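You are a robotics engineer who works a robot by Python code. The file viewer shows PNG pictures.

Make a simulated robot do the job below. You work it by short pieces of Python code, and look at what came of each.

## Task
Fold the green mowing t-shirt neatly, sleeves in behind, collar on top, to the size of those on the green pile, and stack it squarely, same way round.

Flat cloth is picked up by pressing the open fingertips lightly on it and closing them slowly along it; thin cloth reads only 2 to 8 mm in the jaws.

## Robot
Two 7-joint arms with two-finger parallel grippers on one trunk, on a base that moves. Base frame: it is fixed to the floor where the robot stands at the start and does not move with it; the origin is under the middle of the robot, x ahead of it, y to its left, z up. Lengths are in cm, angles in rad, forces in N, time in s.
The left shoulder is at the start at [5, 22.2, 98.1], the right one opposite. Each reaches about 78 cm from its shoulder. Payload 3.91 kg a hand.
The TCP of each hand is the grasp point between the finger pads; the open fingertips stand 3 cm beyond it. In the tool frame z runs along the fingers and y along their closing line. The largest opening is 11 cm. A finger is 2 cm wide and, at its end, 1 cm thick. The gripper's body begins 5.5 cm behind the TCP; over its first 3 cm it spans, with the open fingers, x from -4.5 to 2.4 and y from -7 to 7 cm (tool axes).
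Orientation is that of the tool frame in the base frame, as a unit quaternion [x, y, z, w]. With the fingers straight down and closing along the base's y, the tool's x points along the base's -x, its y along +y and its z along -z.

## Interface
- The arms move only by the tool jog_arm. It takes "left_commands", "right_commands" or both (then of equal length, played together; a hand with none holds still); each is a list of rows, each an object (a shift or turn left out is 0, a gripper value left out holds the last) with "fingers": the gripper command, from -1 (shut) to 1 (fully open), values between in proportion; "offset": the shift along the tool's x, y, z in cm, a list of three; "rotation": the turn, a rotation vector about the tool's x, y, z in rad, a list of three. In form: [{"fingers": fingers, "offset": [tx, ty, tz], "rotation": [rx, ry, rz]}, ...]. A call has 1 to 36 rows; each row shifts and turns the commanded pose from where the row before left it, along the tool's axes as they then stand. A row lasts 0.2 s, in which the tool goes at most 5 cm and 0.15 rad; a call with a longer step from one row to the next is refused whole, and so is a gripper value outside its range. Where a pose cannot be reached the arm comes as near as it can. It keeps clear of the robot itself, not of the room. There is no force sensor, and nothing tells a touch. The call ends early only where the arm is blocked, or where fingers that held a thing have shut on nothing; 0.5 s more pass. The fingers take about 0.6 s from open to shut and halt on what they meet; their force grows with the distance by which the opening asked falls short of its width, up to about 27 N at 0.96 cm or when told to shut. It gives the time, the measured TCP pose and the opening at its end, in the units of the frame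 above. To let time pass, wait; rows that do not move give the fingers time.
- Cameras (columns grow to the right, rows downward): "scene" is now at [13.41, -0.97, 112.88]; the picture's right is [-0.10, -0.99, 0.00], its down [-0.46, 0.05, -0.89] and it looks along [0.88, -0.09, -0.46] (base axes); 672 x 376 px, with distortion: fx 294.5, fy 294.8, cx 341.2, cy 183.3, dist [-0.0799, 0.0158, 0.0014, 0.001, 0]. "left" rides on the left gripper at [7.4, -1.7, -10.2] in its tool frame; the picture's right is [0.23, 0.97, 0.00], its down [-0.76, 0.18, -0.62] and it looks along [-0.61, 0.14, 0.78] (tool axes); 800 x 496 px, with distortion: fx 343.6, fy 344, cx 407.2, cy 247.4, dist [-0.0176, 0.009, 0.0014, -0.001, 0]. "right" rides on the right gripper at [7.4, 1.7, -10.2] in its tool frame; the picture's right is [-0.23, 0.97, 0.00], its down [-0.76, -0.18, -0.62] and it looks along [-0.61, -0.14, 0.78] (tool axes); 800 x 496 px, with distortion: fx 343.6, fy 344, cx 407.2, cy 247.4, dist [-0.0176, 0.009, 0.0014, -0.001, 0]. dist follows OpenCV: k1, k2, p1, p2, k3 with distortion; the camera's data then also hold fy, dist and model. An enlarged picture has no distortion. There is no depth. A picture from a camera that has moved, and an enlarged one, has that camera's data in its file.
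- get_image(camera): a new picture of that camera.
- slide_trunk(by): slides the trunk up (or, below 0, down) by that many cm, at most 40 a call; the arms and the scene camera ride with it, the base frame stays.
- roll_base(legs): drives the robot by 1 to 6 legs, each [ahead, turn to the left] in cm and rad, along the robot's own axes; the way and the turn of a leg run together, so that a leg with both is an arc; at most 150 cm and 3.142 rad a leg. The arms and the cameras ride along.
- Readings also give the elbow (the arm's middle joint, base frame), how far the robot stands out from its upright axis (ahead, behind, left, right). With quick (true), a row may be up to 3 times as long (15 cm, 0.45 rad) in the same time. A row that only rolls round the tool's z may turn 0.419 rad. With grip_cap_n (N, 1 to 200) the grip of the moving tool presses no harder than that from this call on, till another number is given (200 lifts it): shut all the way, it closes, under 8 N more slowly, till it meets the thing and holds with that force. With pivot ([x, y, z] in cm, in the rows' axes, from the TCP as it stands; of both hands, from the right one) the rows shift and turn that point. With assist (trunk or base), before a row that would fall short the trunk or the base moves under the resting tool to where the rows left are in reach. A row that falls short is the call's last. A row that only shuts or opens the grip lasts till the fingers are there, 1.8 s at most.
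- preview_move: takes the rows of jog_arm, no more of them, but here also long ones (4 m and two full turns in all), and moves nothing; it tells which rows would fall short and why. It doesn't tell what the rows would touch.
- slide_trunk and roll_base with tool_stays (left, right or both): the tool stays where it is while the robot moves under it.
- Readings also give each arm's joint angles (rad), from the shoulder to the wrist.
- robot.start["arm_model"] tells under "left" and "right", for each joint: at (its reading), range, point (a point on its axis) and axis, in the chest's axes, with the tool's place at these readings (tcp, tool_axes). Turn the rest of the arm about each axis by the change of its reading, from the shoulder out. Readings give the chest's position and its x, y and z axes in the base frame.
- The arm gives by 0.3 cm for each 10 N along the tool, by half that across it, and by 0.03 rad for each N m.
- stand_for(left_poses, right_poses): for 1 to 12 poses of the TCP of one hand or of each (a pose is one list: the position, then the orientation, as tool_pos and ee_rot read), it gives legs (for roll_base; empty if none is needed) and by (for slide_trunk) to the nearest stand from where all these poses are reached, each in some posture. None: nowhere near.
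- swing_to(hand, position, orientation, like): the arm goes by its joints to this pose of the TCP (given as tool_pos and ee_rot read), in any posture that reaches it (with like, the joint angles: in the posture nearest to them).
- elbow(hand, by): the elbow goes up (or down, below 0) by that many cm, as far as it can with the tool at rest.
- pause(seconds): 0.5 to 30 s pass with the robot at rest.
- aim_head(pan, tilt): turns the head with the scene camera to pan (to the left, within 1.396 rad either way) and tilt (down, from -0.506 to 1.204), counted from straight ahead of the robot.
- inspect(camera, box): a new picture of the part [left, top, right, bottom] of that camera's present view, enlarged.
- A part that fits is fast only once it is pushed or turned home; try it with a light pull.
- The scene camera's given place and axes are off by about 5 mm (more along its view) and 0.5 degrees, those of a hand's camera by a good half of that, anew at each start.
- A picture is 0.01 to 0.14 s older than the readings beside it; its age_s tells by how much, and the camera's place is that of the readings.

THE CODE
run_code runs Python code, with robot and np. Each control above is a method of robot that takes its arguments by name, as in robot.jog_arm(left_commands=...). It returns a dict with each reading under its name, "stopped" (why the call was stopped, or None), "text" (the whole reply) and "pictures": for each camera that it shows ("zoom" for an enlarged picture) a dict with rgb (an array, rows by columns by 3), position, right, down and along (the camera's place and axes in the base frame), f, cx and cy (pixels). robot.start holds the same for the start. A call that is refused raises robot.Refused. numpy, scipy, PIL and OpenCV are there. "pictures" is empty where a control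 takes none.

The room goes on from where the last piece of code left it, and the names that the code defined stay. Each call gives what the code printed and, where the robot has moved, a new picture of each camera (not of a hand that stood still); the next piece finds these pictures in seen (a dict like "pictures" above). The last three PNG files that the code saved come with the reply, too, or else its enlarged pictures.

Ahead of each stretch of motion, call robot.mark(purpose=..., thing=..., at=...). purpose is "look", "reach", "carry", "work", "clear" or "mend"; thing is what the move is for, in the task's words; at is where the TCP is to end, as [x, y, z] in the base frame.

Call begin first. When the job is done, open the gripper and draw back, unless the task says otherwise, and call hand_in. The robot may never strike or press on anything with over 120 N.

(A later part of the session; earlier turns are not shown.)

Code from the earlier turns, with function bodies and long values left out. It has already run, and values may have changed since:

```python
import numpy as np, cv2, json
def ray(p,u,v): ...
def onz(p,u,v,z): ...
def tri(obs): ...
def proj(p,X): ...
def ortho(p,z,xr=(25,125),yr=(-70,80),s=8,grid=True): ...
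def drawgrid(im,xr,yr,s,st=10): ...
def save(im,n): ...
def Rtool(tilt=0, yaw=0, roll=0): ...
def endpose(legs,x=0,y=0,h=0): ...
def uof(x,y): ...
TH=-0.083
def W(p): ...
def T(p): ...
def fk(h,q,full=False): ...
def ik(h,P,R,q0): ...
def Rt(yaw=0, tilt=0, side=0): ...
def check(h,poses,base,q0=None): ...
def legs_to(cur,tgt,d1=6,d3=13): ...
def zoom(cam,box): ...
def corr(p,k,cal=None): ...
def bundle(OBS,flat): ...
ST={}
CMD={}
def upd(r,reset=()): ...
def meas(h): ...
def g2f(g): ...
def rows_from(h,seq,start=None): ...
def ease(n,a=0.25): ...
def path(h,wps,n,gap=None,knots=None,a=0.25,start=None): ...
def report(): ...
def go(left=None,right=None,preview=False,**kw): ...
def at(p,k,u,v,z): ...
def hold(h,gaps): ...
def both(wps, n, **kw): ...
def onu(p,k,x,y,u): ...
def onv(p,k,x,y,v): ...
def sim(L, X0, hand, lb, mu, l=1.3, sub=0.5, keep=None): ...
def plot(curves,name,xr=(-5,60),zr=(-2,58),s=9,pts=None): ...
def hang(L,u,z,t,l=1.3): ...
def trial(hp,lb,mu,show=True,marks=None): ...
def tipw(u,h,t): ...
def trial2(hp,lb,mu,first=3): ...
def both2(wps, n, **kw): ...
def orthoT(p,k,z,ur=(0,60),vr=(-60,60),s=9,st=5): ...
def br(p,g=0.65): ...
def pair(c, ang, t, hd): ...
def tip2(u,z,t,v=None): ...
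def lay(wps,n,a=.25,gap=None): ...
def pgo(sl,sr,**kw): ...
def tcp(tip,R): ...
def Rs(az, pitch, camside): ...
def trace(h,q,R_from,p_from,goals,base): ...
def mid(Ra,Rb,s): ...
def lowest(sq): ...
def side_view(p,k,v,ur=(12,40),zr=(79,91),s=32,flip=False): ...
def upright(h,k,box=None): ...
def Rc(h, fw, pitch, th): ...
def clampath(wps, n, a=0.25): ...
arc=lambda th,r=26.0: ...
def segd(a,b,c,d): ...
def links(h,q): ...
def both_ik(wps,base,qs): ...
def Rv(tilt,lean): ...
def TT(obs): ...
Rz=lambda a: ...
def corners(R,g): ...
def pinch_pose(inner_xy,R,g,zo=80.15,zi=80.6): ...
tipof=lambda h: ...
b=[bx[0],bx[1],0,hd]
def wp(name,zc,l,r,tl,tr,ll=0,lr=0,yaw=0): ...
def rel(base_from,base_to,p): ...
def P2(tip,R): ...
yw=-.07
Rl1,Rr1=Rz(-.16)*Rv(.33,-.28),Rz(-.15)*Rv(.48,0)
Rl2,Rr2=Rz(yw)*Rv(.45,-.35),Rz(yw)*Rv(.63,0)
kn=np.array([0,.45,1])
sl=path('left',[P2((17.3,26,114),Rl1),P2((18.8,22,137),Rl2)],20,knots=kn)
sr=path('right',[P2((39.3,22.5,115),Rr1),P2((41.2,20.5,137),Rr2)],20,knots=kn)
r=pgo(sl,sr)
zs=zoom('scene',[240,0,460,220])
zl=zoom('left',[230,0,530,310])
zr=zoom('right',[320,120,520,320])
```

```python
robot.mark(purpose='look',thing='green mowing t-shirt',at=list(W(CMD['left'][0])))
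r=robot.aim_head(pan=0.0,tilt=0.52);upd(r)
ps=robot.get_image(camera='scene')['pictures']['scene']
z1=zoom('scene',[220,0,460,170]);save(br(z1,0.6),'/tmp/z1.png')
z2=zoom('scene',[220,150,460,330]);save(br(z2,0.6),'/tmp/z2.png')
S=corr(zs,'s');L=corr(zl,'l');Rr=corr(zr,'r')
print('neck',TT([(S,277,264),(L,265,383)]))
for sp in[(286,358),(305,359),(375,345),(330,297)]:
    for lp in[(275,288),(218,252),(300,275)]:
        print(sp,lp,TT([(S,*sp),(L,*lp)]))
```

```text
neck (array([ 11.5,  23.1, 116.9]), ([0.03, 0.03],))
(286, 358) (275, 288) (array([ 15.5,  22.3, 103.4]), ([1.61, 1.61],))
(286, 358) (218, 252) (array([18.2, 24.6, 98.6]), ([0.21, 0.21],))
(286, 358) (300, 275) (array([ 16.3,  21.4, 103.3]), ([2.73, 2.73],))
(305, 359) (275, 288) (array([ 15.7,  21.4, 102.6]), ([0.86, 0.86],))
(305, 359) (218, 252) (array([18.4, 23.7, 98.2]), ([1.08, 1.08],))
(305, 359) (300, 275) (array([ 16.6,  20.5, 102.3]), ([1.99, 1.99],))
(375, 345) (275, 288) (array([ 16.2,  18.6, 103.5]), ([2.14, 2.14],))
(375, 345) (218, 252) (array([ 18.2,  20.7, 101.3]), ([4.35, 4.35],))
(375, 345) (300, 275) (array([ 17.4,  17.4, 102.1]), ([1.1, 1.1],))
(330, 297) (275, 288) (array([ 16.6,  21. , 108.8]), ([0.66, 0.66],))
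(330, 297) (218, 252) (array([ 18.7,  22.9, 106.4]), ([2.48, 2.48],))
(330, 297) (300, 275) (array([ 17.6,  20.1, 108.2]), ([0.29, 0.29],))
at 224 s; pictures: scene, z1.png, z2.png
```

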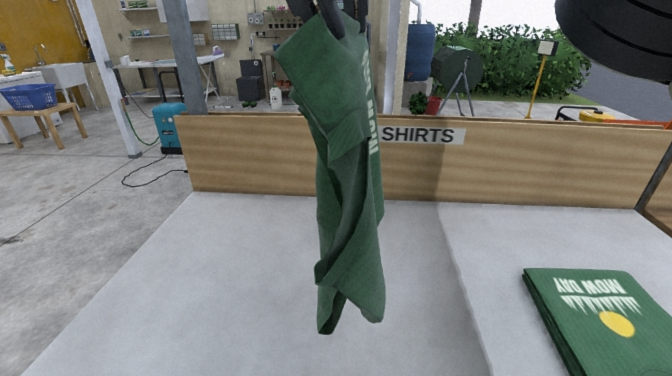

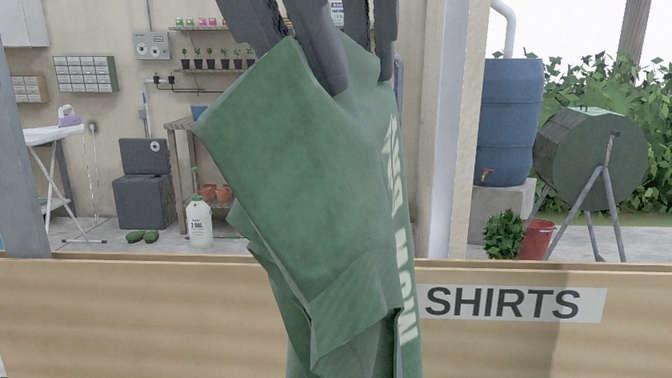

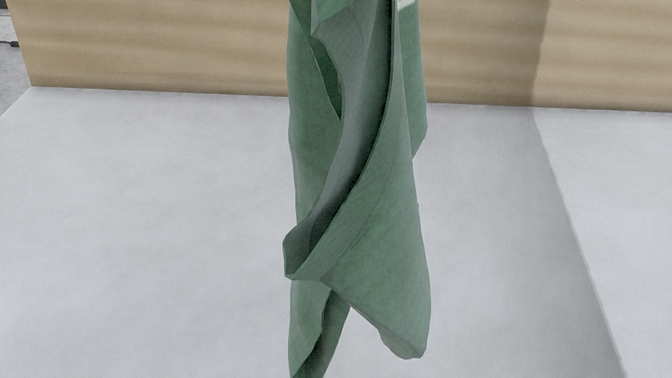

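```python
S2=corr(z2,'s');print(T(S2['position']),T(S['position']))
print('neck',TT([(S,277,264),(S2,285,275)]))
print('low',TT([(S,374,346),(S2,407,358)]),TT([(S,385,339),(S2,423,353)]))
za=zoom('scene',[330,260,410,340]);save(br(za,0.5),'/tmp/z1.png')
zb=zoom('right',[430,190,520,310]);save(br(zb,0.55),'/tmp/z2.png')
im=br(zr,0.7).copy()
for u_ in range(14,34,2):
    P=onu(S2,407,358,u_) if False else None
d=None
def ray(p,x,y):
    d=p['along']+p['right']*(x-p['cx'])/p['f']+p['down']*(y-p['cy'])/p['f'];return p['position'],d/np.linalg.norm(d)
o,d=ray(S2,415,357)
for t in np.arange(38,66,3):
    P=o+t*d;uv=proj(Rr,P[None])[0];print(T(P).round(1),uv.round(),proj(L,P[None])[0].round())
    cv2.circle(im,(int(uv[0]),int(uv[1])),3,(255,0,0),-1)
save(im,'/tmp/z3.png')
```

```text
[ -7.4   19.2  138.57] [ -8.62  19.1  135.67]
neck (array([ 11.3,  23.1, 117.1]), ([0.01, 0.01],))
low (array([21.4, 16.2, 97.4]), ([0.14, 0.14],)) (array([ 18.6,  15.5, 101.9]), ([0.06, 0.06],))
[ 14.4  16.6 107.5] [636. 726.] [336. 321.]
[ 16.1  16.4 105.1] [624. 671.] [333. 295.]
[ 17.8  16.2 102.6] [613. 622.] [330. 272.]
[ 19.5  16.  100.2] [603. 577.] [327. 251.]
[21.2 15.8 97.7] [594. 537.] [324. 231.]
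[23.  15.6 95.3] [585. 499.] [322. 212.]
[24.7 15.4 92.8] [578. 465.] [319. 195.]
[26.4 15.2 90.4] [570. 433.] [317. 179.]
[28.1 14.9 87.9] [564. 404.] [315. 163.]
[29.8 14.7 85.5] [558. 377.] [313. 149.]
at 224 s; pictures: z1.png, z2.png, z3.png
```

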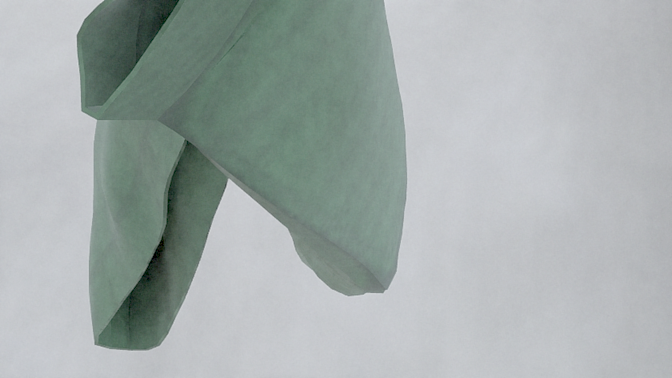

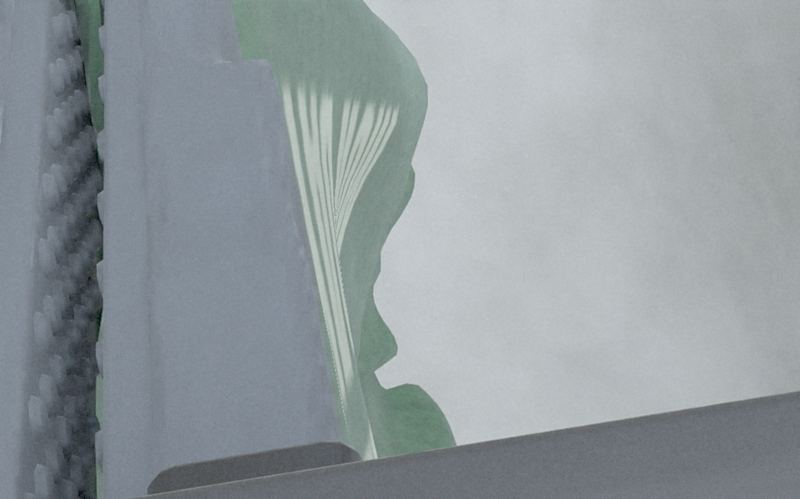

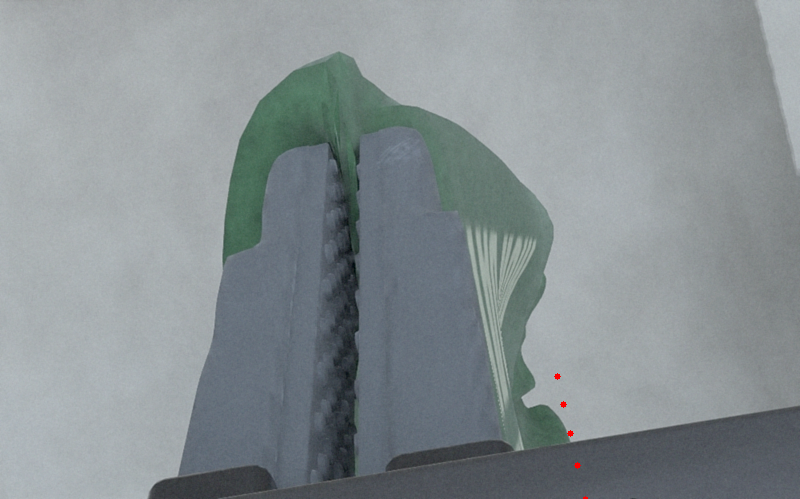

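```python
S1=corr(z1,'s')
print('sleeve tip',TT([(S2,420,355),(Rr,560,425)]))
print('far bottom',TT([(S2,413,158),(Rr,548,270)]),TT([(S2,427,125),(Rr,552,230)]))
print('left shoulder',TT([(S1,193,127),(L,280,472)]))
print('far top',TT([(S1,385,85),(Rr,340,53)]))
cur=(b[0],b[1],b[3])
for d1,d3 in[(-10,12),(-11,13),(-12,14)]:
    lg=legs_to(cur,[-15.5,-33,.15],d1,d3);print(np.round(lg,2),[np.round(endpose(lg[:k],*cur),2) for k in(1,2,3)])
```

```text
sleeve tip (array([27. , 15.2, 89.8]), ([0.52, 0.52],))
far bottom (array([ 38.3,  15.3, 103.1]), ([0.43, 0.43],)) (array([ 40.4,  14.4, 105.5]), ([0.07, 0.07],))
left shoulder (array([ 14.1,  25.6, 136.4]), ([0.06, 0.06],))
far top (array([ 43.7,  19.9, 136.4]), ([0.16, 0.16],))
[[-10.    -1.58]
 [ 50.69   0.  ]
 [ 12.     1.65]] [array([-27.33,  24.25,  -1.5 ]), array([-23.83, -26.32,  -1.5 ]), array([-15.5 , -33.  ,   0.15])]
[[-11.    -1.58]
 [ 50.72   0.  ]
 [ 13.     1.65]] [array([-28.01,  24.84,  -1.5 ]), array([-24.53, -25.76,  -1.5 ]), array([-15.5 , -33.  ,   0.15])]
[[-12.    -1.58]
 [ 50.74   0.  ]
 [ 14.     1.65]] [array([-28.69,  25.42,  -1.5 ]), array([-25.22, -25.2 ,  -1.5 ]), array([-15.5 , -33.  ,   0.15])]
at 224 s; pictures: none, as the robot has not moved
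```

```python
robot.mark(purpose='carry',thing='green mowing t-shirt',at=list(W([21,-26,139.5])))
lg=legs_to(cur,[-15.5,-33,.15],-11,13)
r=robot.roll_base(legs=lg[:2]);upd(r,('left','right'));report()
def basepose():
    q=ST['robot x, y, heading'];p=T([q[0],q[1],0]);return (p[0],p[1],q[2]-TH)
print(basepose())
```

```text
left at [-20.3  -64.09 139.46] cmd [-20.3  -64.09 139.46] rot err 0.000 gap 0.46 q [ 2.43  0.47 -1.54  1.61 -1.03  1.42  1.2 ]
right at [-22.92 -85.93 139.36] cmd [-22.92 -85.93 139.36] rot err 0.000 gap 0.36 q [ 2.21 -0.15 -1.7   0.45 -1.52  1.58  0.73]
t 230.7 chest [-24.64 -25.71 123.9 ] stopped None
(np.float64(-24.586748150286166), np.float64(-25.666716100709095), -1.499)
at 231 s; pictures: scene, right, left
```

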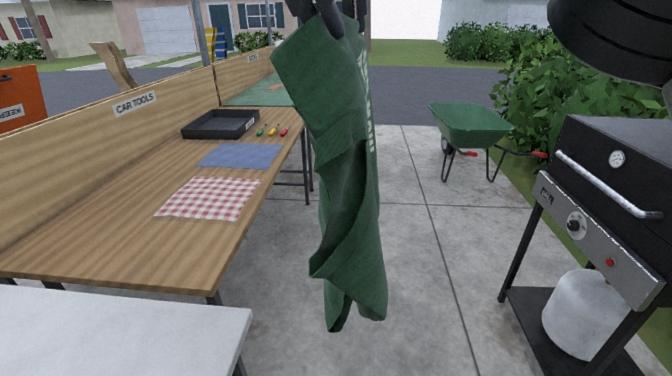

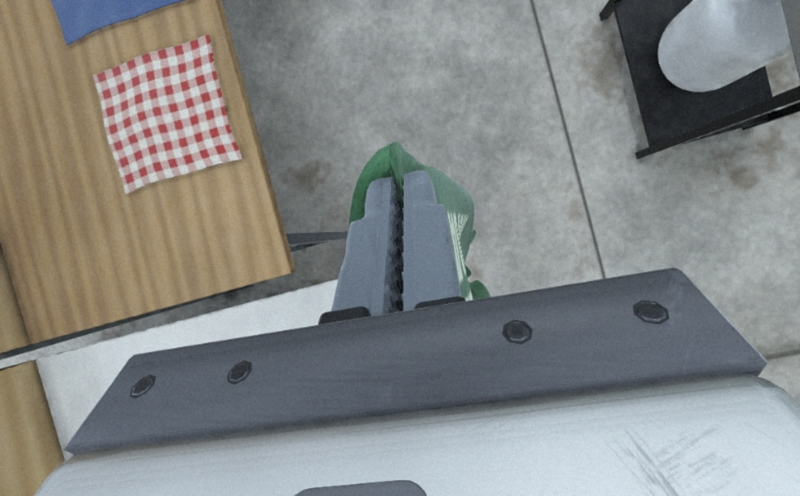

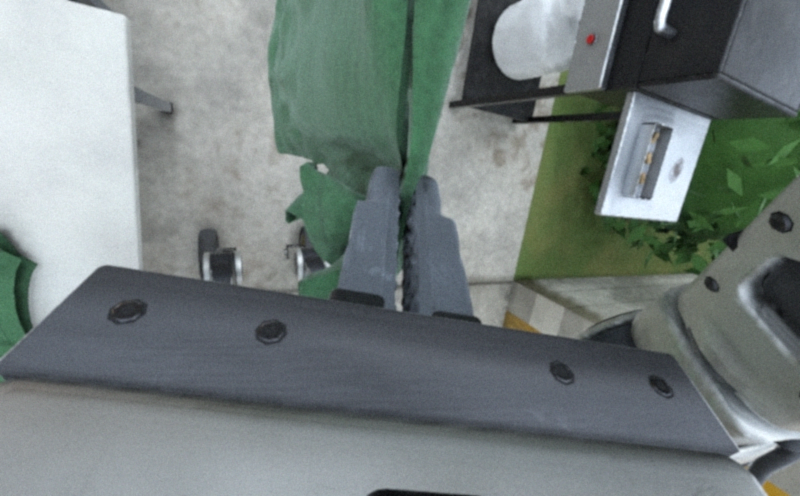

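```python
print(endpose([[11.3,1.69]],*basepose()))
r=robot.roll_base(legs=[[11.3,1.69]]);upd(r,('left','right'));print(basepose())
r=robot.aim_head(pan=-0.25,tilt=0.72);upd(r,('left','right'));report()
print(tipof('left'),tipof('right'))
```

```text
[-16.65 -31.75   0.19]
(np.float64(-15.977409904067148), np.float64(-31.452880198122028), 0.235)
left at [ 20.8  -21.12 139.44] cmd [ 20.8  -21.12 139.44] rot err 0.000 gap 0.46 q [ 2.43  0.47 -1.54  1.62 -1.03  1.42  1.21]
right at [ 42.78 -20.2  139.43] cmd [ 42.78 -20.2  139.43] rot err 0.000 gap 0.36 q [ 2.21 -0.15 -1.7   0.46 -1.51  1.58  0.73]
t 238.8 chest [-16.34 -31.58 123.9 ] stopped None
[ 22.18 -21.92 136.9 ] [ 44.54 -20.06 137.  ]
at 239 s; pictures: scene, right, left
```

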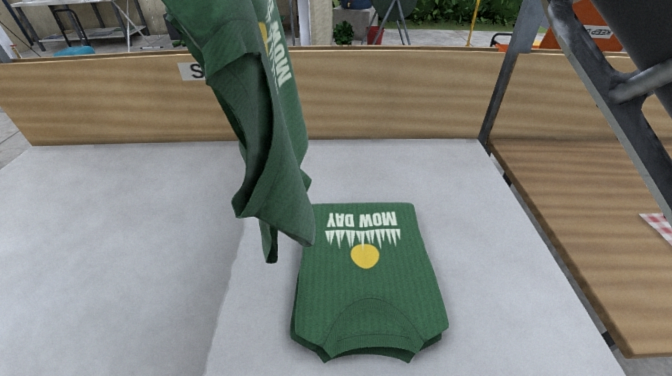

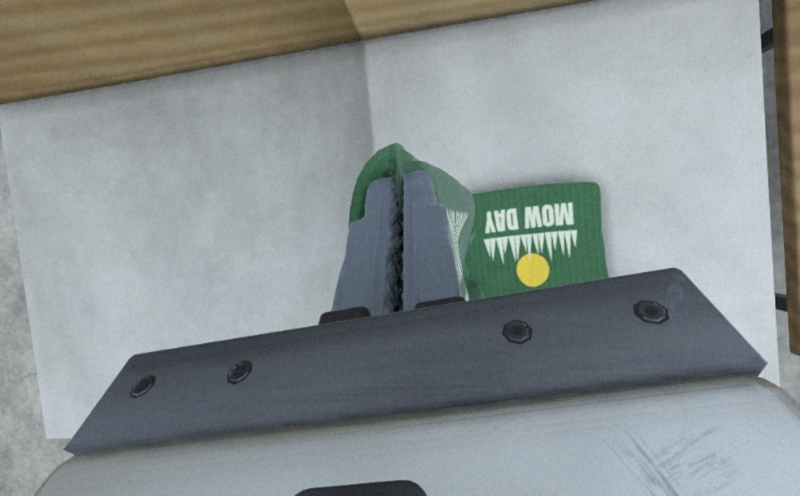

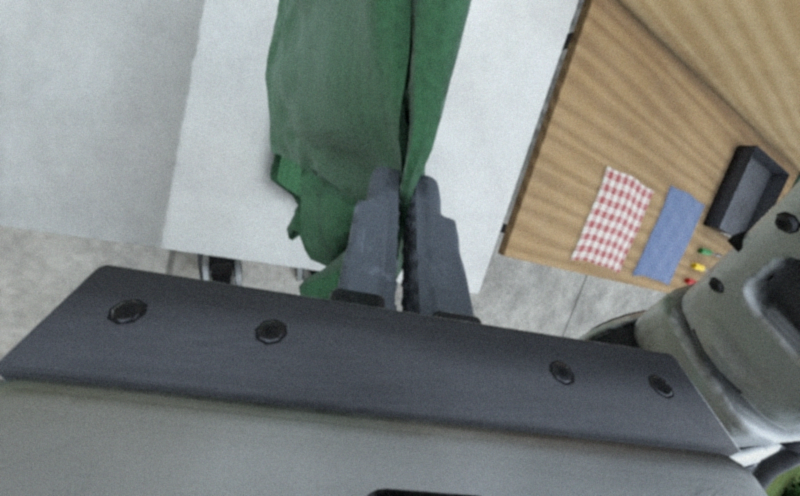

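```python
za=zoom('scene',[150,0,390,150]);save(br(za,0.6),'/tmp/z1.png')
zb=zoom('scene',[190,130,430,280]);save(br(zb,0.6),'/tmp/z2.png')
zl=zoom('left',[240,110,440,310]);save(br(zl,0.6),'/tmp/z3.png')
zr=zoom('right',[330,120,520,320])
ps=seen['scene']
print(T(ps['position']))
for nm,x,y in[('pile far l',313,204),('pile far r',413,203),('neck l',324,357),('neck r',415,354),('sh r',449,326)]: print(nm,at(ps,'s',x,y,83.3))
```

```text
[ -3.78 -30.76 136.45]
pile far l [ 49.13 -24.78  83.3 ]
pile far r [ 48.99 -50.3   83.3 ]
neck l [ 13.75 -28.47  83.3 ]
neck r [ 13.92 -43.52  83.3 ]
sh r [ 18.31 -50.48  83.3 ]
at 240 s; pictures: z1.png, z2.png, z3.png
```

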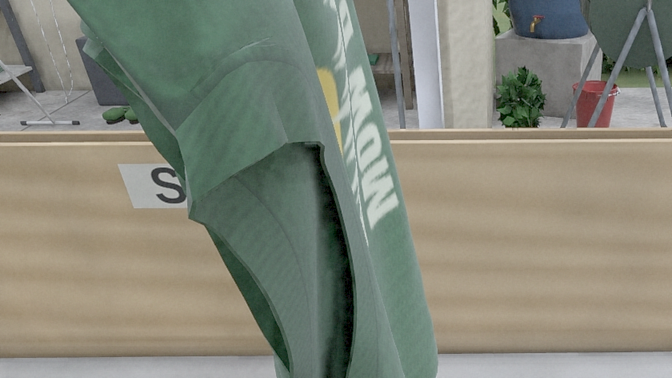

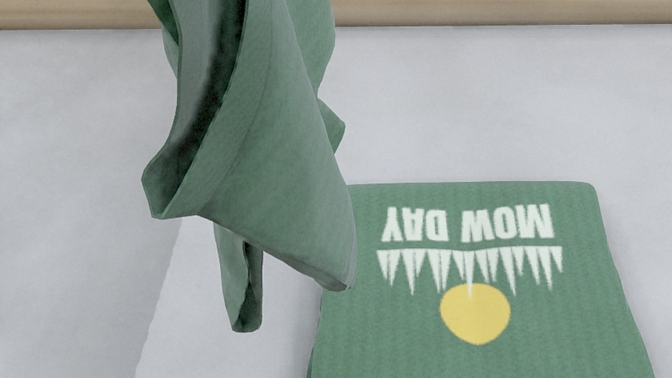

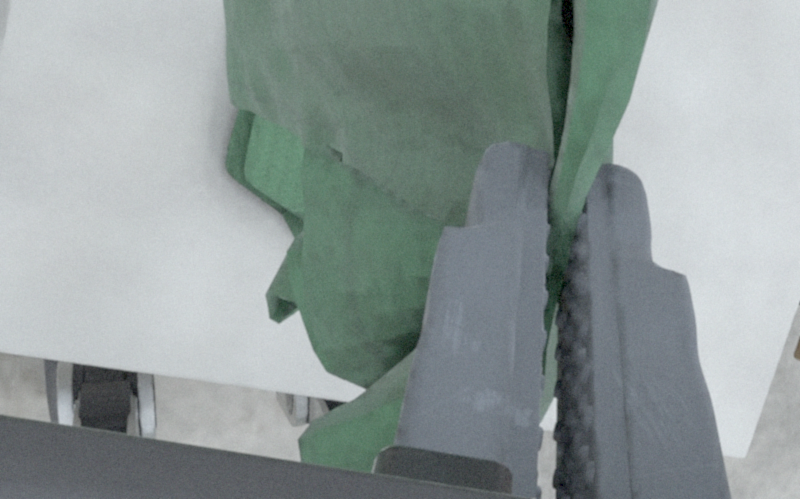

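```python
A_=corr(za,'s');B_=corr(zb,'s');L=corr(zl,'l')
print('neck R',TT([(B_,153,217),(L,278,322)]))
print('hem',TT([(B_,235,330),(L,234,104)]))
# carry the former view into the present stand for a second ray
def moved(p,b0,b1):
    dR=Rz(b1[2]-b0[2]);q=dict(p)
    q['position']=W(np.array([b1[0],b1[1],0])+dR.apply(T(p['position'])-np.array([b0[0],b0[1],0])))
    for k in('right','down','along'): q[k]=dR.apply(p[k])
    return q
b0=(-20.64,18.32,.08);b1=(-16.34,-31.58,.235)
S2m=moved(S2,b0,b1);S1m=moved(S1,b0,b1)
print('neck R',TT([(B_,153,217),(S2m,287,277)]))
print('sleeve',TT([(B_,348,288),(S2m,422,355)]))
print('neck L',TT([(A_,189,217),(S1m,311,371)]))
for z in(92,90,88,86): print(z,at(zb,'s',345,290,z),at(zb,'s',345,123,z+4))
for z in(104,102,100,98): print(z,at(zb,'s',333,45,z),at(zb,'s',318,95,z))
save(br(zr,.6),'/tmp/z1.png')
```

```text
neck R (array([ 14.5, -21.6, 116.7]), ([0.04, 0.04],))
hem (array([ 22. , -20.1,  98.1]), ([0.06, 0.06],))
neck R (array([ 12.8, -22.5, 118.8]), ([0.17, 0.17],))
sleeve (array([ 17.7, -28.2, 108.4]), ([0.33, 0.33],))
neck L (array([ 10.5, -24.5, 131.1]), ([0.21, 0.21],))
92 [ 29.39 -26.2   92.  ] [ 44.1  -25.65  96.  ]
90 [ 30.87 -25.99  90.  ] [ 46.46 -25.39  94.  ]
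88 [ 32.36 -25.77  88.  ] [ 48.81 -25.12  92.  ]
86 [ 33.84 -25.56  86.  ] [ 51.16 -24.86  90.  ]
104 [ 44.33 -25.2  104.  ] [ 37.9  -24.54 104.  ]
102 [ 47.27 -24.85 102.  ] [ 40.44 -24.15 102.  ]
100 [ 50.21 -24.5  100.  ] [ 42.99 -23.76 100.  ]
98 [ 53.15 -24.14  98.  ] [ 45.54 -23.36  98.  ]
at 240 s; pictures: z1.png
```

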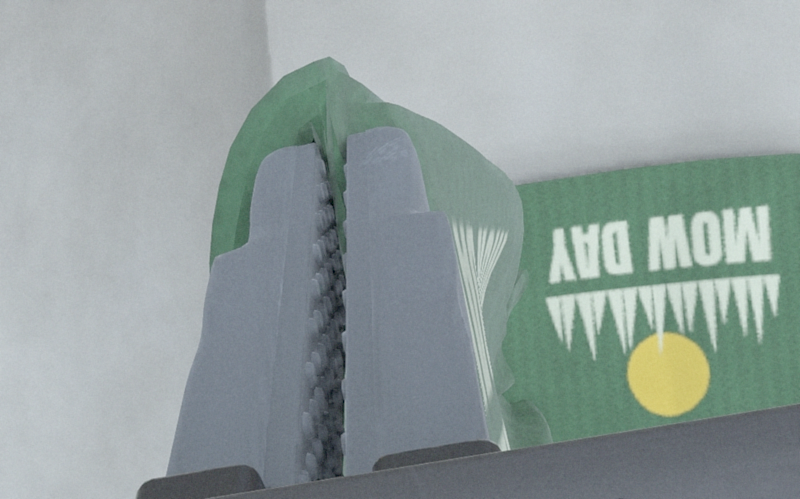

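```python
Rr=corr(zr,'r');print('sleeve',TT([(B_,350,285),(Rr,548,430)]),TT([(B_,345,123),(Rr,513,385)]),TT([(B_,333,45),(Rr,523,205)]))
```

```text
sleeve (array([ 30.9, -26.6,  90.7]), ([0.22, 0.22],)) (array([ 36.1, -25.4, 102.6]), ([1.16, 1.16],)) (array([ 46.1, -25.4, 102.9]), ([0.37, 0.37],))
at 240 s; pictures: none, as the robot has not moved
```

```python
import time
def plot(res,name,sc=11):
    im=np.full((640,560,3),255,np.uint8)
    f=lambda p:(int(80+p[0]*sc),int(610-p[1]*sc))
    for x in range(-5,45,5): cv2.line(im,f((x,0)),f((x,55)),(225,225,225),1)
    cv2.line(im,f((0,0)),f((27.3,0)),(0,0,0),2)
    for k,r_ in enumerate(res):
        for x in r_: cv2.polylines(im,[np.array([f(p) for p in x])],False,[(200,0,0),(0,0,220)][k%2],1,cv2.LINE_AA)
    return im
def trial3(hp,lb,mu,irev):
    res=[];hp=np.array(hp,float);d=np.r_[0,np.cumsum(np.linalg.norm(np.diff(hp[:,:2],axis=0),axis=1))]
    for L in(51.5,38.6):
        o=sim(L,hang(L,*hp[0],l=1.2),hp,lb,mu);ii=[min(len(o)-1,int(x/.5)) for x in d[1:-1]]+[len(o)-1]
        res.append([o[i] for i in ii]);x=o[-1]
        print('lb',lb,'mu',mu,'L',L,'edge at rev %.1f'%o[ii[irev-1]][-1,0],'max %.1f'%x[:,0].max(),'edge %.1f'%x[-1,0],'loop h %.1f'%x[x[:,0]>x[:,0].max()-8,1].max())
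    return res
hp=[(2,51,.1),(7,45,.1),(17,37,.1),(26,31,.1),(30,27,.1),(22,17,.3),(10,8,.6),(2.5,2.5,.8)]
ims=[];t0=time.time()
for lb,mu in[(2.2,.8),(3.2,.8),(3.2,.45)]:
    ims.append(plot(trial3(hp,lb,mu,4),''))
save(np.hstack(ims),'/tmp/z1.png');print(time.time()-t0)
```

```text
lb 2.2 mu 0.8 L 51.5 edge at rev 0.9 max 25.0 edge -2.5 loop h -0.0
lb 2.2 mu 0.8 L 38.6 edge at rev 15.3 max 23.8 edge 8.2 loop h -0.0
lb 3.2 mu 0.8 L 51.5 edge at rev 0.6 max 25.5 edge 0.6 loop h 2.5
lb 3.2 mu 0.8 L 38.6 edge at rev 15.2 max 26.3 edge 15.2 loop h 2.5
lb 3.2 mu 0.45 L 51.5 edge at rev 0.6 max 25.5 edge 0.6 loop h 2.5
lb 3.2 mu 0.45 L 38.6 edge at rev 15.2 max 26.3 edge 15.1 loop h 2.5
1.5624582767486572
at 240 s; pictures: z1.png
```

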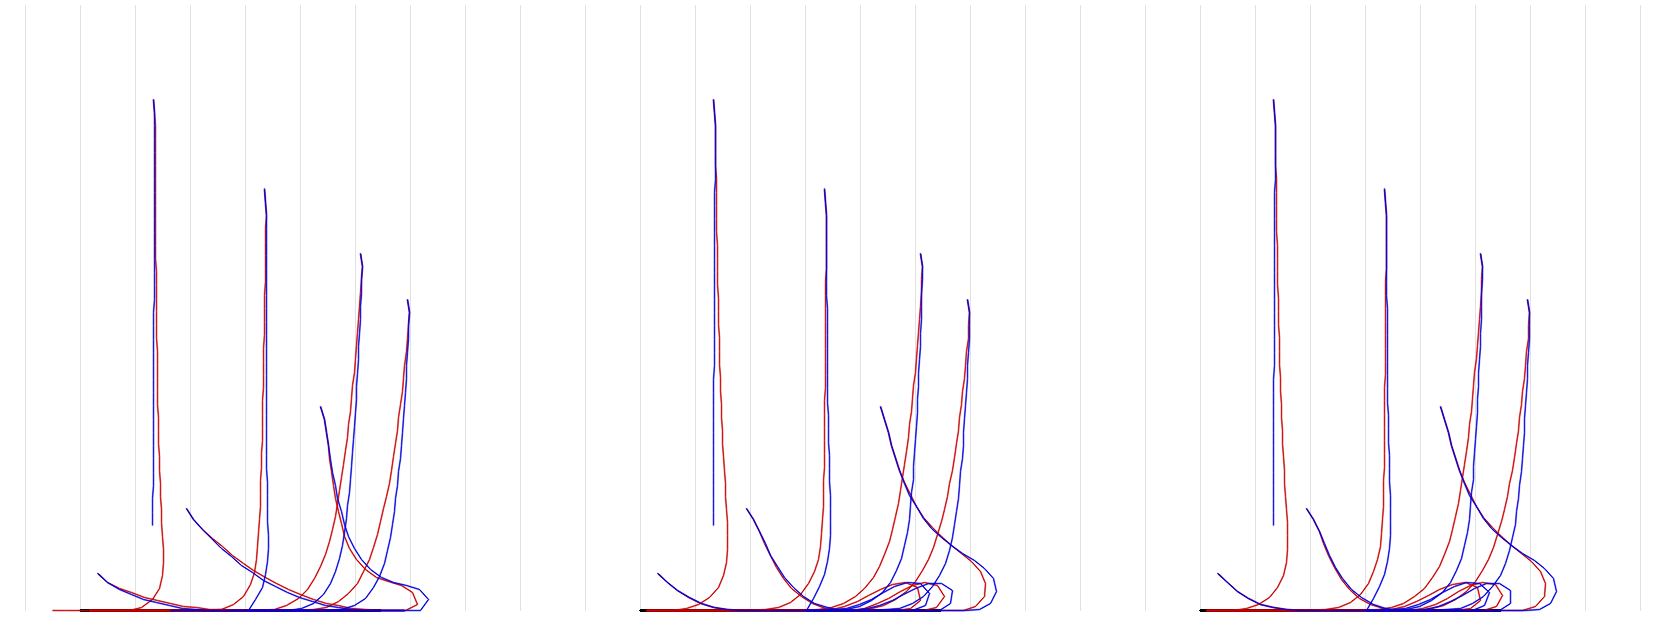

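```python
bp=basepose();ch=T(ST['chest position']);b=[ch[0],ch[1],0,bp[2]]
qs={h:np.array(ST[h+'_joint angles']) for h in('left','right')}
UL,UR=23.8,46.2
S1w=[(-23.3,131,.45,.63,-.33,0),(-27.5,126,.42,.6,-.3,0),(-37.5,119,.38,.54,-.25,0),(-47,113.5,.35,.5,-.2,0),(-51,110,.33,.48,-.2,0)]
S2w=[(-44,101,.3,.45,-.35,-.1),(-33,92,.27,.42,-.6,-.3),(-25.5,86.5,.25,.4,-.8,-.45)]
for zc in(123.9,112):
    both_ik([wp('%.0f'%w[1],zc if w[1]<111 else 123.9,(UL,w[0],w[1]),(UR,w[0],w[1]+1.5),*w[2:]) for w in S1w+S2w],b,qs);print()
```

```text
131 | l err 0.0 [ 2.2  0.5 -1.5  1.7 -1.2  1.4  1.2] | r err 0.0 [ 2.2  0.  -1.8  0.8 -1.5  1.5  0.9] gap 3.5
126 | l err 0.0 [ 2.2  0.4 -1.5  1.8 -1.3  1.3  1.3] | r err 0.0 [ 2.1  0.3 -1.8  1.1 -1.6  1.5  1.1] gap 4.0
119 | l err 0.0 [ 2.1  0.  -1.6  1.6 -1.4  1.2  1.5] | r err 0.0 [ 2.   0.6 -1.8  1.5 -1.7  1.4  1.1] gap 4.3
114 | l err 0.0 [ 2.  -0.3 -1.6  1.3 -1.5  1.3  1.5] | r err 0.0 [ 1.9  0.9 -1.7  1.6 -1.8  1.4  1. ] gap 3.9
110 | l err 2.1 [ 1.8 -0.4 -1.6  1.3 -1.6  1.3  1.6] | r err 0.0 [ 1.8  1.  -1.7  1.6 -1.8  1.4  0.9] gap 5.5
101 | l err 0.0 [ 1.5 -0.1 -1.6  1.6 -1.9  1.2  1.6] | r err 0.0 [ 1.6  0.8 -1.7  1.6 -2.   1.3  1.1] gap 5.1
92 | l err 0.0 [ 1.2  0.4 -1.6  1.8 -2.1  0.8  1.4] | r err 0.0 [ 1.5  0.3 -1.8  1.1 -2.   1.4  1.2] gap 5.8
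86 | l err 0.0 [ 0.9  0.6 -1.5  1.7 -1.7  0.6  0.7] | r err 0.4 [ 1.3 -0.3 -1.8  0.2 -2.1  1.3  0.9] gap 6.3

131 | l err 0.0 [ 2.2  0.5 -1.5  1.7 -1.2  1.4  1.2] | r err 0.0 [ 2.2  0.  -1.8  0.8 -1.5  1.5  0.9] gap 3.5
126 | l err 0.0 [ 2.2  0.4 -1.5  1.8 -1.3  1.3  1.3] | r err 0.0 [ 2.1  0.3 -1.8  1.1 -1.6  1.5  1.1] gap 4.0
119 | l err 0.0 [ 2.1  0.  -1.6  1.6 -1.4  1.2  1.5] | r err 0.0 [ 2.   0.6 -1.8  1.5 -1.7  1.4  1.1] gap 4.3
114 | l err 0.0 [ 2.  -0.3 -1.6  1.3 -1.5  1.3  1.5] | r err 0.0 [ 1.9  0.9 -1.7  1.6 -1.8  1.4  1. ] gap 3.9
110 | l err 2.2 [ 2.2 -0.4 -1.6  1.1 -1.2  1.3  1.4] | r err 0.0 [ 2.1  0.9 -1.8  1.5 -1.6  1.5  0.8] gap 3.9
101 | l err 0.0 [ 1.9 -0.1 -1.6  1.5 -1.5  1.2  1.6] | r err 0.0 [ 1.9  0.7 -1.8  1.5 -1.7  1.5  1. ] gap 5.1
92 | l err 0.0 [ 1.5  0.4 -1.6  1.9 -1.8  0.9  1.5] | r err 0.0 [ 1.8  0.3 -1.9  1.2 -1.8  1.5  1.1] gap 5.8
86 | l err 0.0 [ 1.2  0.7 -1.5  1.9 -1.7  0.7  1. ] | r err 0.0 [ 1.6 -0.1 -1.8  0.7 -2.   1.6  1. ] gap 6.4
at 240 s; pictures: none, as the robot has not moved
```

```python
def two(ws,n,a=.25,dz=1.6):
    # ws: (v,z,tilt l,tilt r,lean l,lean r[, dv r, dz r])
    wl=[P2((UL,w[0],w[1]),Rv(w[2],w[4])) for w in ws]
    wr=[P2((UR,w[0]+(w[6] if len(w)>6 else 0),w[1]+(w[7] if len(w)>6 else dz)),Rv(w[3],w[5])) for w in ws]
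    t0_=tipof('left');P=np.array([t0_]+[[UL,w[0],w[1]] for w in ws]);d=np.r_[0,np.cumsum(np.linalg.norm(np.diff(P,axis=0),axis=1)+1.0)]
    return path('left',wl,n,knots=d/d[-1],a=a),path('right',wr,n,knots=d/d[-1],a=a)
S1w=[(-22.3,132.5,.45,.63,-.34,0),(-24,129.5,.44,.62,-.33,0),(-28,125.8,.42,.6,-.33,0),(-37.5,119,.38,.54,-.35,-.05),(-46,114,.35,.5,-.42,-.12),(-50,110.5,.33,.48,-.47,-.15)]
sl,sr=two(S1w,26,a=.25)
robot.mark(purpose='work',thing='green mowing t-shirt',at=list(W(sl[-1][0])))
r=pgo(sl,sr)
```

```text
every row is in reach
left at [ 22.8  -48.78 113.11] cmd [ 22.83 -48.71 113.03] rot err 0.002 gap 0.46 q [ 2.04 -0.3  -1.78  1.46 -1.42  0.82  1.66]
right at [ 44.74 -49.59 114.76] cmd [ 44.81 -49.6  114.73] rot err 0.007 gap 0.36 q [ 2.04  0.88 -1.97  1.63 -1.76  1.35  0.95]
t 245.6 chest [-16.35 -31.58 123.81] stopped None
at 246 s; pictures: scene, right, left
```

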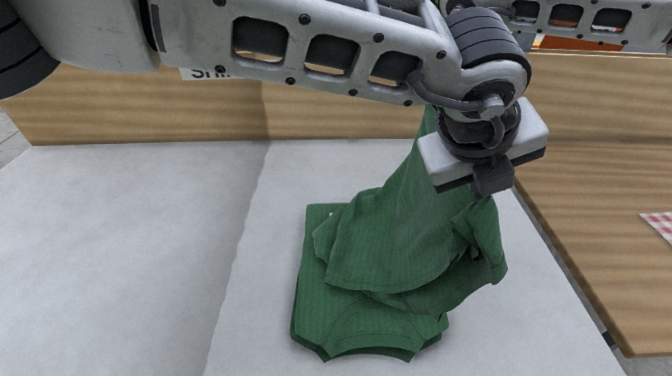

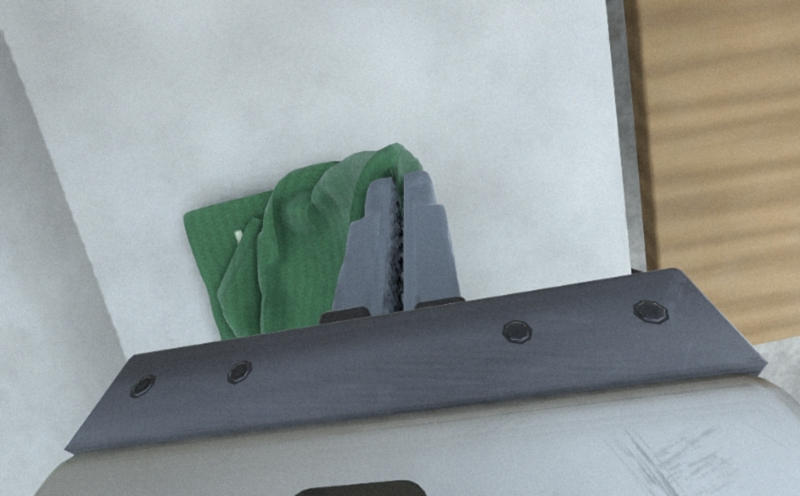

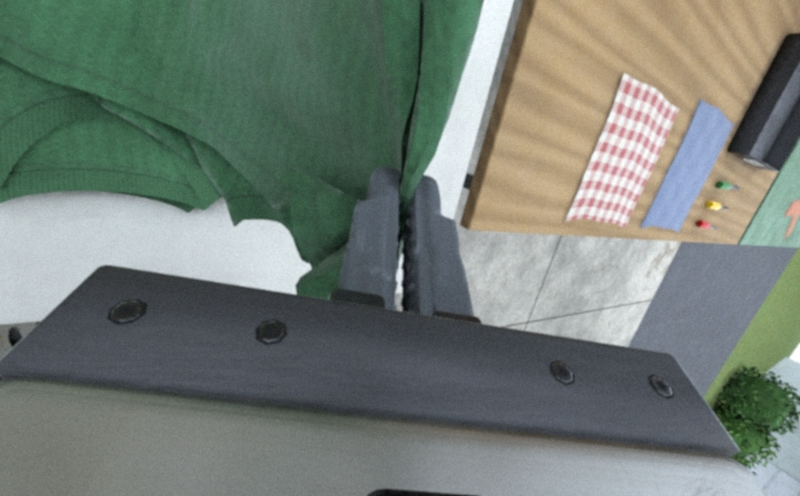

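```python
za=zoom('scene',[280,170,520,370]);save(br(za,0.6),'/tmp/z1.png')
save(orthoT(seen['scene'],'s',84,(8,56),(-60,-15),16),'/tmp/z2.png')
save(orthoT(seen['right'],'r',84,(8,56),(-60,-15),16),'/tmp/z3.png')
```

```text
at 246 s; pictures: z1.png, z2.png, z3.png
```

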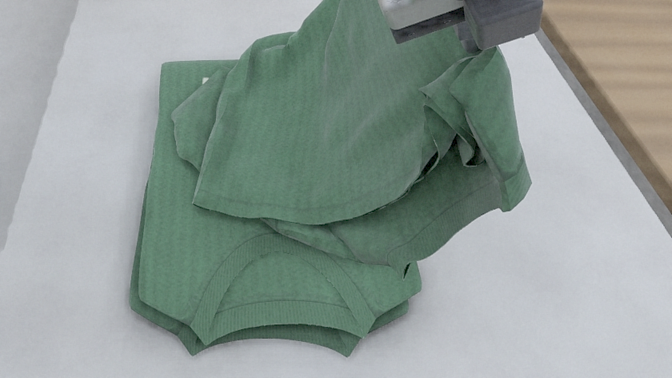

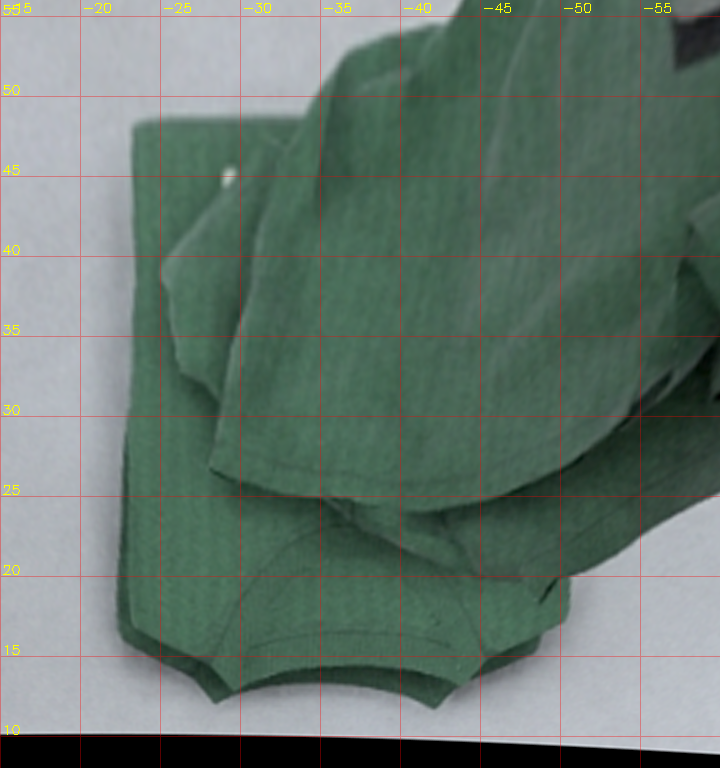

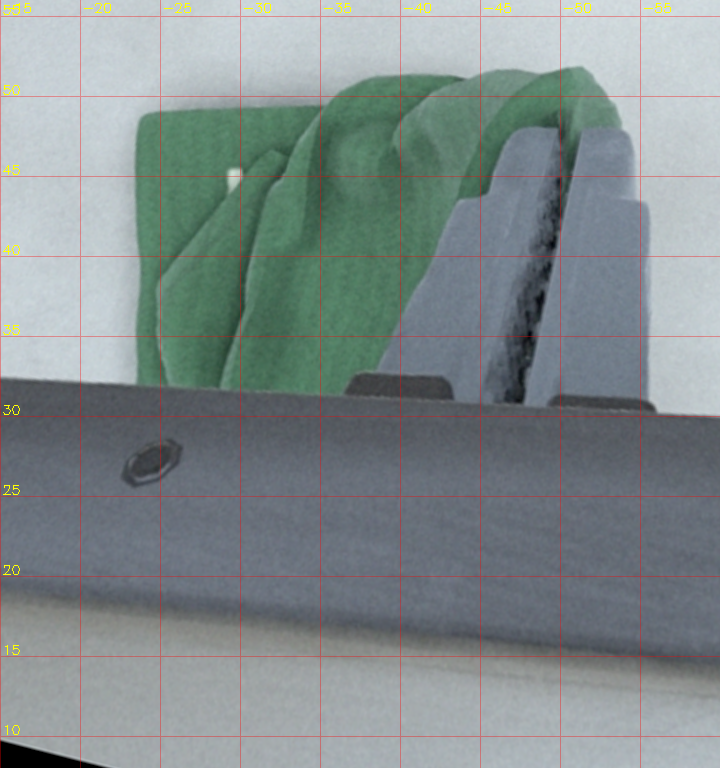

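```python
zr=zoom('right',[170,120,450,340]);save(br(zr,0.6),'/tmp/z1.png')
zl=zoom('left',[0,0,480,310]);save(br(zl,0.6),'/tmp/z2.png')
zs=zoom('scene',[300,150,460,310]);save(br(zs,0.55),'/tmp/z3.png')
```

```text
at 246 s; pictures: z1.png, z2.png, z3.png
```

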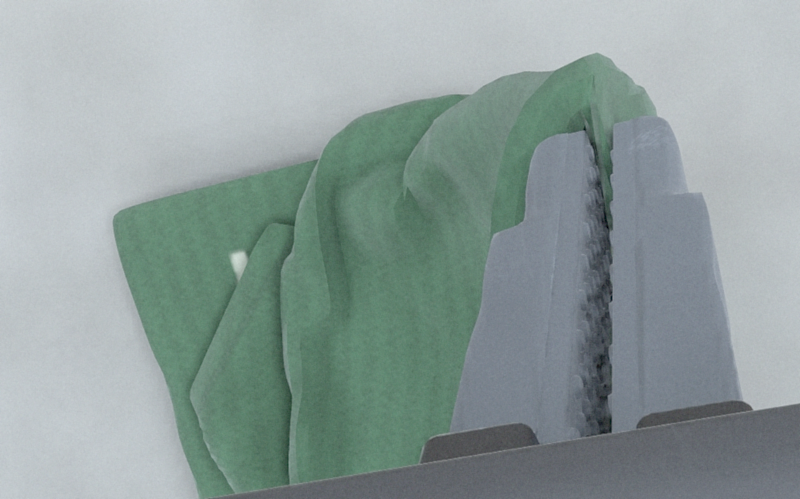

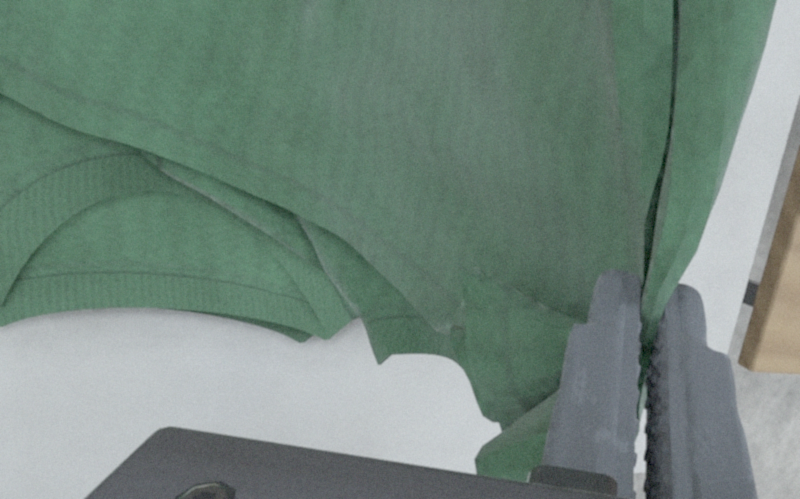

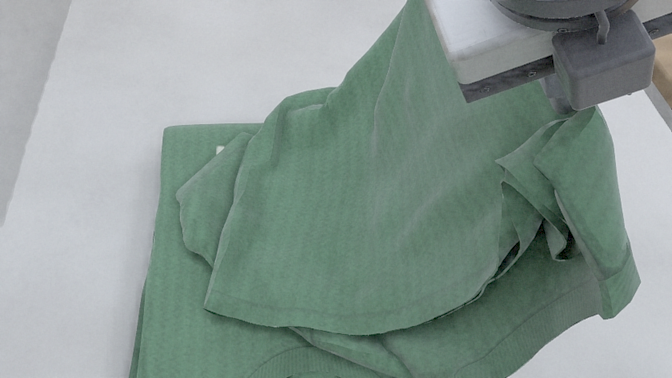

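```python
A_=corr(za,'s');Z=corr(zs,'s');L=corr(zl,'l');Rr=corr(zr,'r')
print('neck R',TT([(A_,404,279),(L,379,363)]))
print('neck L',TT([(A_,505,211),(L,490,420)]))
print('shoulder L',TT([(A_,499,47),(L,478,460)]))
print('far loop',TT([(Z,286,98),(Rr,335,135)]),TT([(Z,335,88),(Rr,465,96)]),TT([(Z,325,104),(Rr,406,190)]))
print('sleeve',TT([(Z,177,194),(Rr,191,395)]),TT([(Z,243,132),(Rr,270,224)]))
print('seam',TT([(Z,236,185),(Rr,283,270)]))
```

```text
neck R (array([ 15.2, -46.4,  91.3]), ([0.15, 0.15],))
neck L (array([ 15.7, -50.6, 101.1]), ([1.1, 1.1],))
shoulder L (array([ 20.1, -47. , 113.2]), ([1.75, 1.75],))
far loop (array([ 50.4, -36.9,  85.8]), ([0.27, 0.27],)) (array([ 51.2, -43.1,  86.1]), ([1.11, 1.11],)) (array([ 46.8, -40.4,  88.3]), ([0.14, 0.14],))
sleeve (array([ 38.3, -25.3,  84.8]), ([0.01, 0.01],)) (array([ 46.6, -32. ,  84.6]), ([0.14, 0.14],))
seam (array([ 43.6, -30.7,  80.1]), ([0.43, 0.43],))
at 246 s; pictures: none, as the robot has not moved
```

```python
sl=path('left',[P2((21.3,-53.3,112),Rv(.33,-.6))],8)
sr=path('right',[P2((43.6,-55.5,113.8),Rv(.46,-.2))],8)
robot.mark(purpose='work',thing='green mowing t-shirt',at=list(W(sl[-1][0])))
r=pgo(sl,sr)
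if r:
    za=zoom('scene',[280,170,520,370]);save(br(za,0.6),'/tmp/z1.png')
    save(orthoT(r['pictures']['scene'] if 'scene' in r['pictures'] else robot.get_image(camera='scene')['pictures']['scene'],'s',84,(8,56),(-60,-15),16),'/tmp/z2.png')
    save(orthoT(robot.get_image(camera='right')['pictures']['right'],'r',84,(8,56),(-60,-15),16),'/tmp/z3.png')
```

```text
every row is in reach
left at [ 20.32 -51.8  114.46] cmd [ 20.33 -51.7  114.34] rot err 0.006 gap 0.46 q [ 2.07 -0.33 -1.77  1.51 -1.49  0.69  1.83]
right at [ 42.22 -54.99 116.51] cmd [ 42.27 -54.97 116.43] rot err 0.003 gap 0.36 q [ 2.11  1.03 -1.98  1.72 -1.77  1.45  0.85]
t 248.3 chest [-16.34 -31.59 123.95] stopped None
at 249 s; pictures: scene, right, left, z1.png, z2.png, z3.png
```

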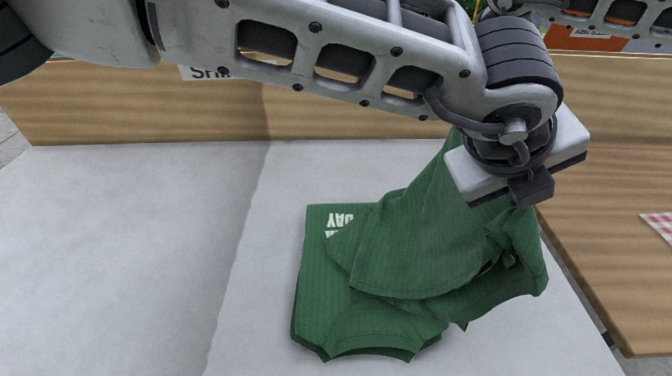

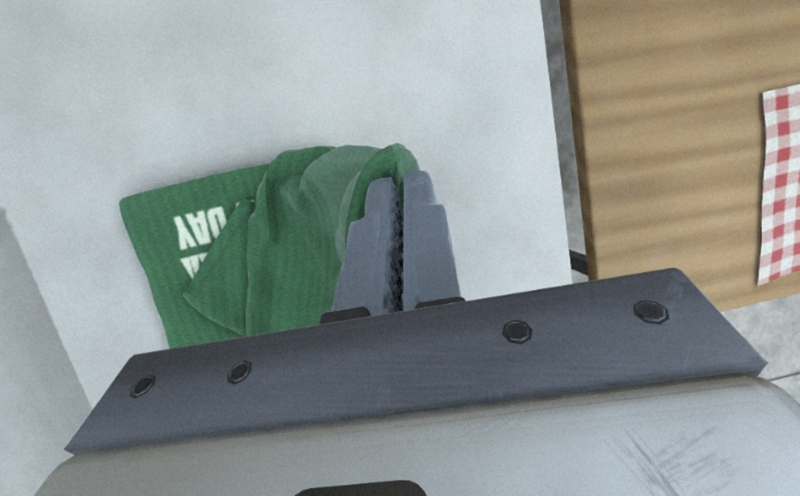

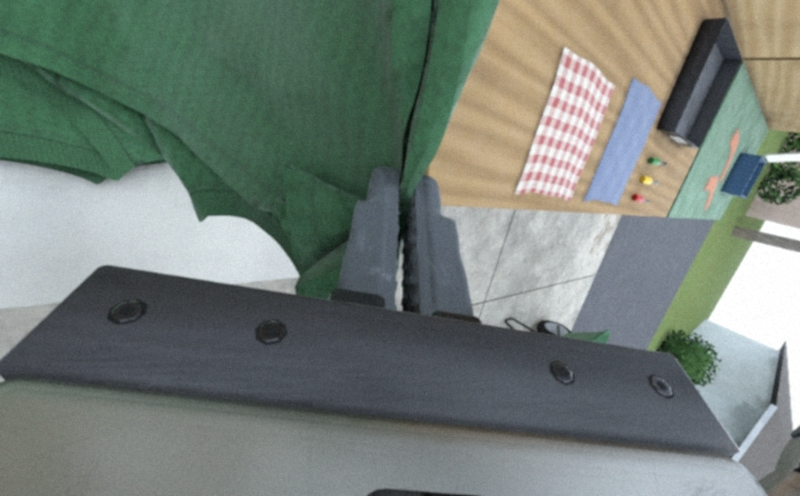

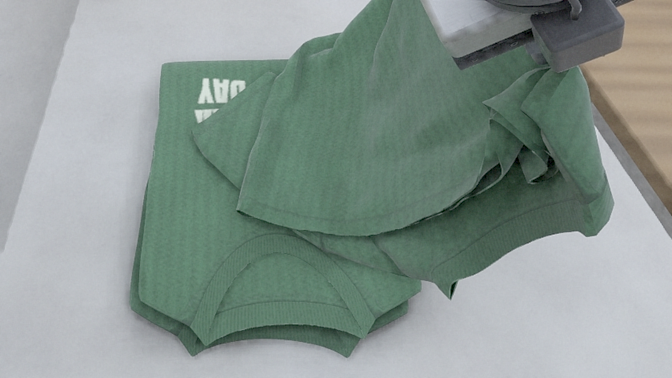

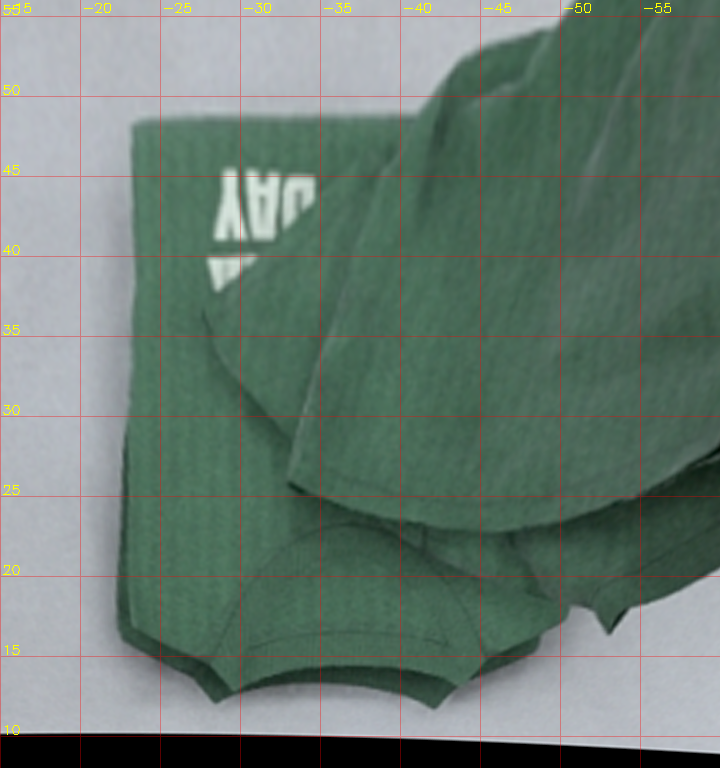

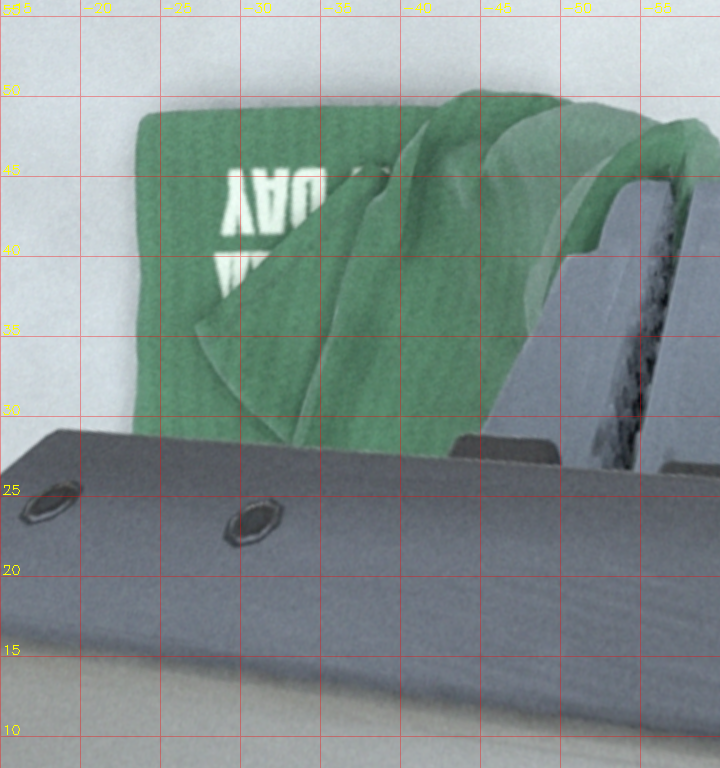

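```python
sl=path('left',[P2((21.3,-53.3,114.8),Rv(.35,-.6))],5)
sr=path('right',[P2((43.6,-55.2,114.1),Rv(.48,-.2))],5)
robot.mark(purpose='work',thing='green mowing t-shirt',at=list(W(sl[-1][0])))
r=pgo(sl,sr)
def pics(n=3):
    global za
    za=zoom('scene',[280,170,520,370]);save(br(za,0.6),'/tmp/z1.png')
    save(orthoT(robot.get_image(camera='scene')['pictures']['scene'],'s',84,(8,56),(-60,-15),16),'/tmp/z2.png')
    save(orthoT(robot.get_image(camera='right')['pictures']['right'],'r',84,(8,56),(-60,-15),16),'/tmp/z3.png')
if r: pics()
```

```text
every row is in reach
left at [ 20.28 -51.78 117.21] cmd [ 20.27 -51.71 117.13] rot err 0.002 gap 0.46 q [ 2.11 -0.31 -1.72  1.5  -1.45  0.74  1.81]
right at [ 42.17 -54.7  116.73] cmd [ 42.21 -54.67 116.71] rot err 0.003 gap 0.36 q [ 2.11  1.04 -1.97  1.74 -1.79  1.44  0.87]
t 250.5 chest [-16.34 -31.58 123.95] stopped None
at 251 s; pictures: scene, left, z1.png, z2.png, z3.png
```

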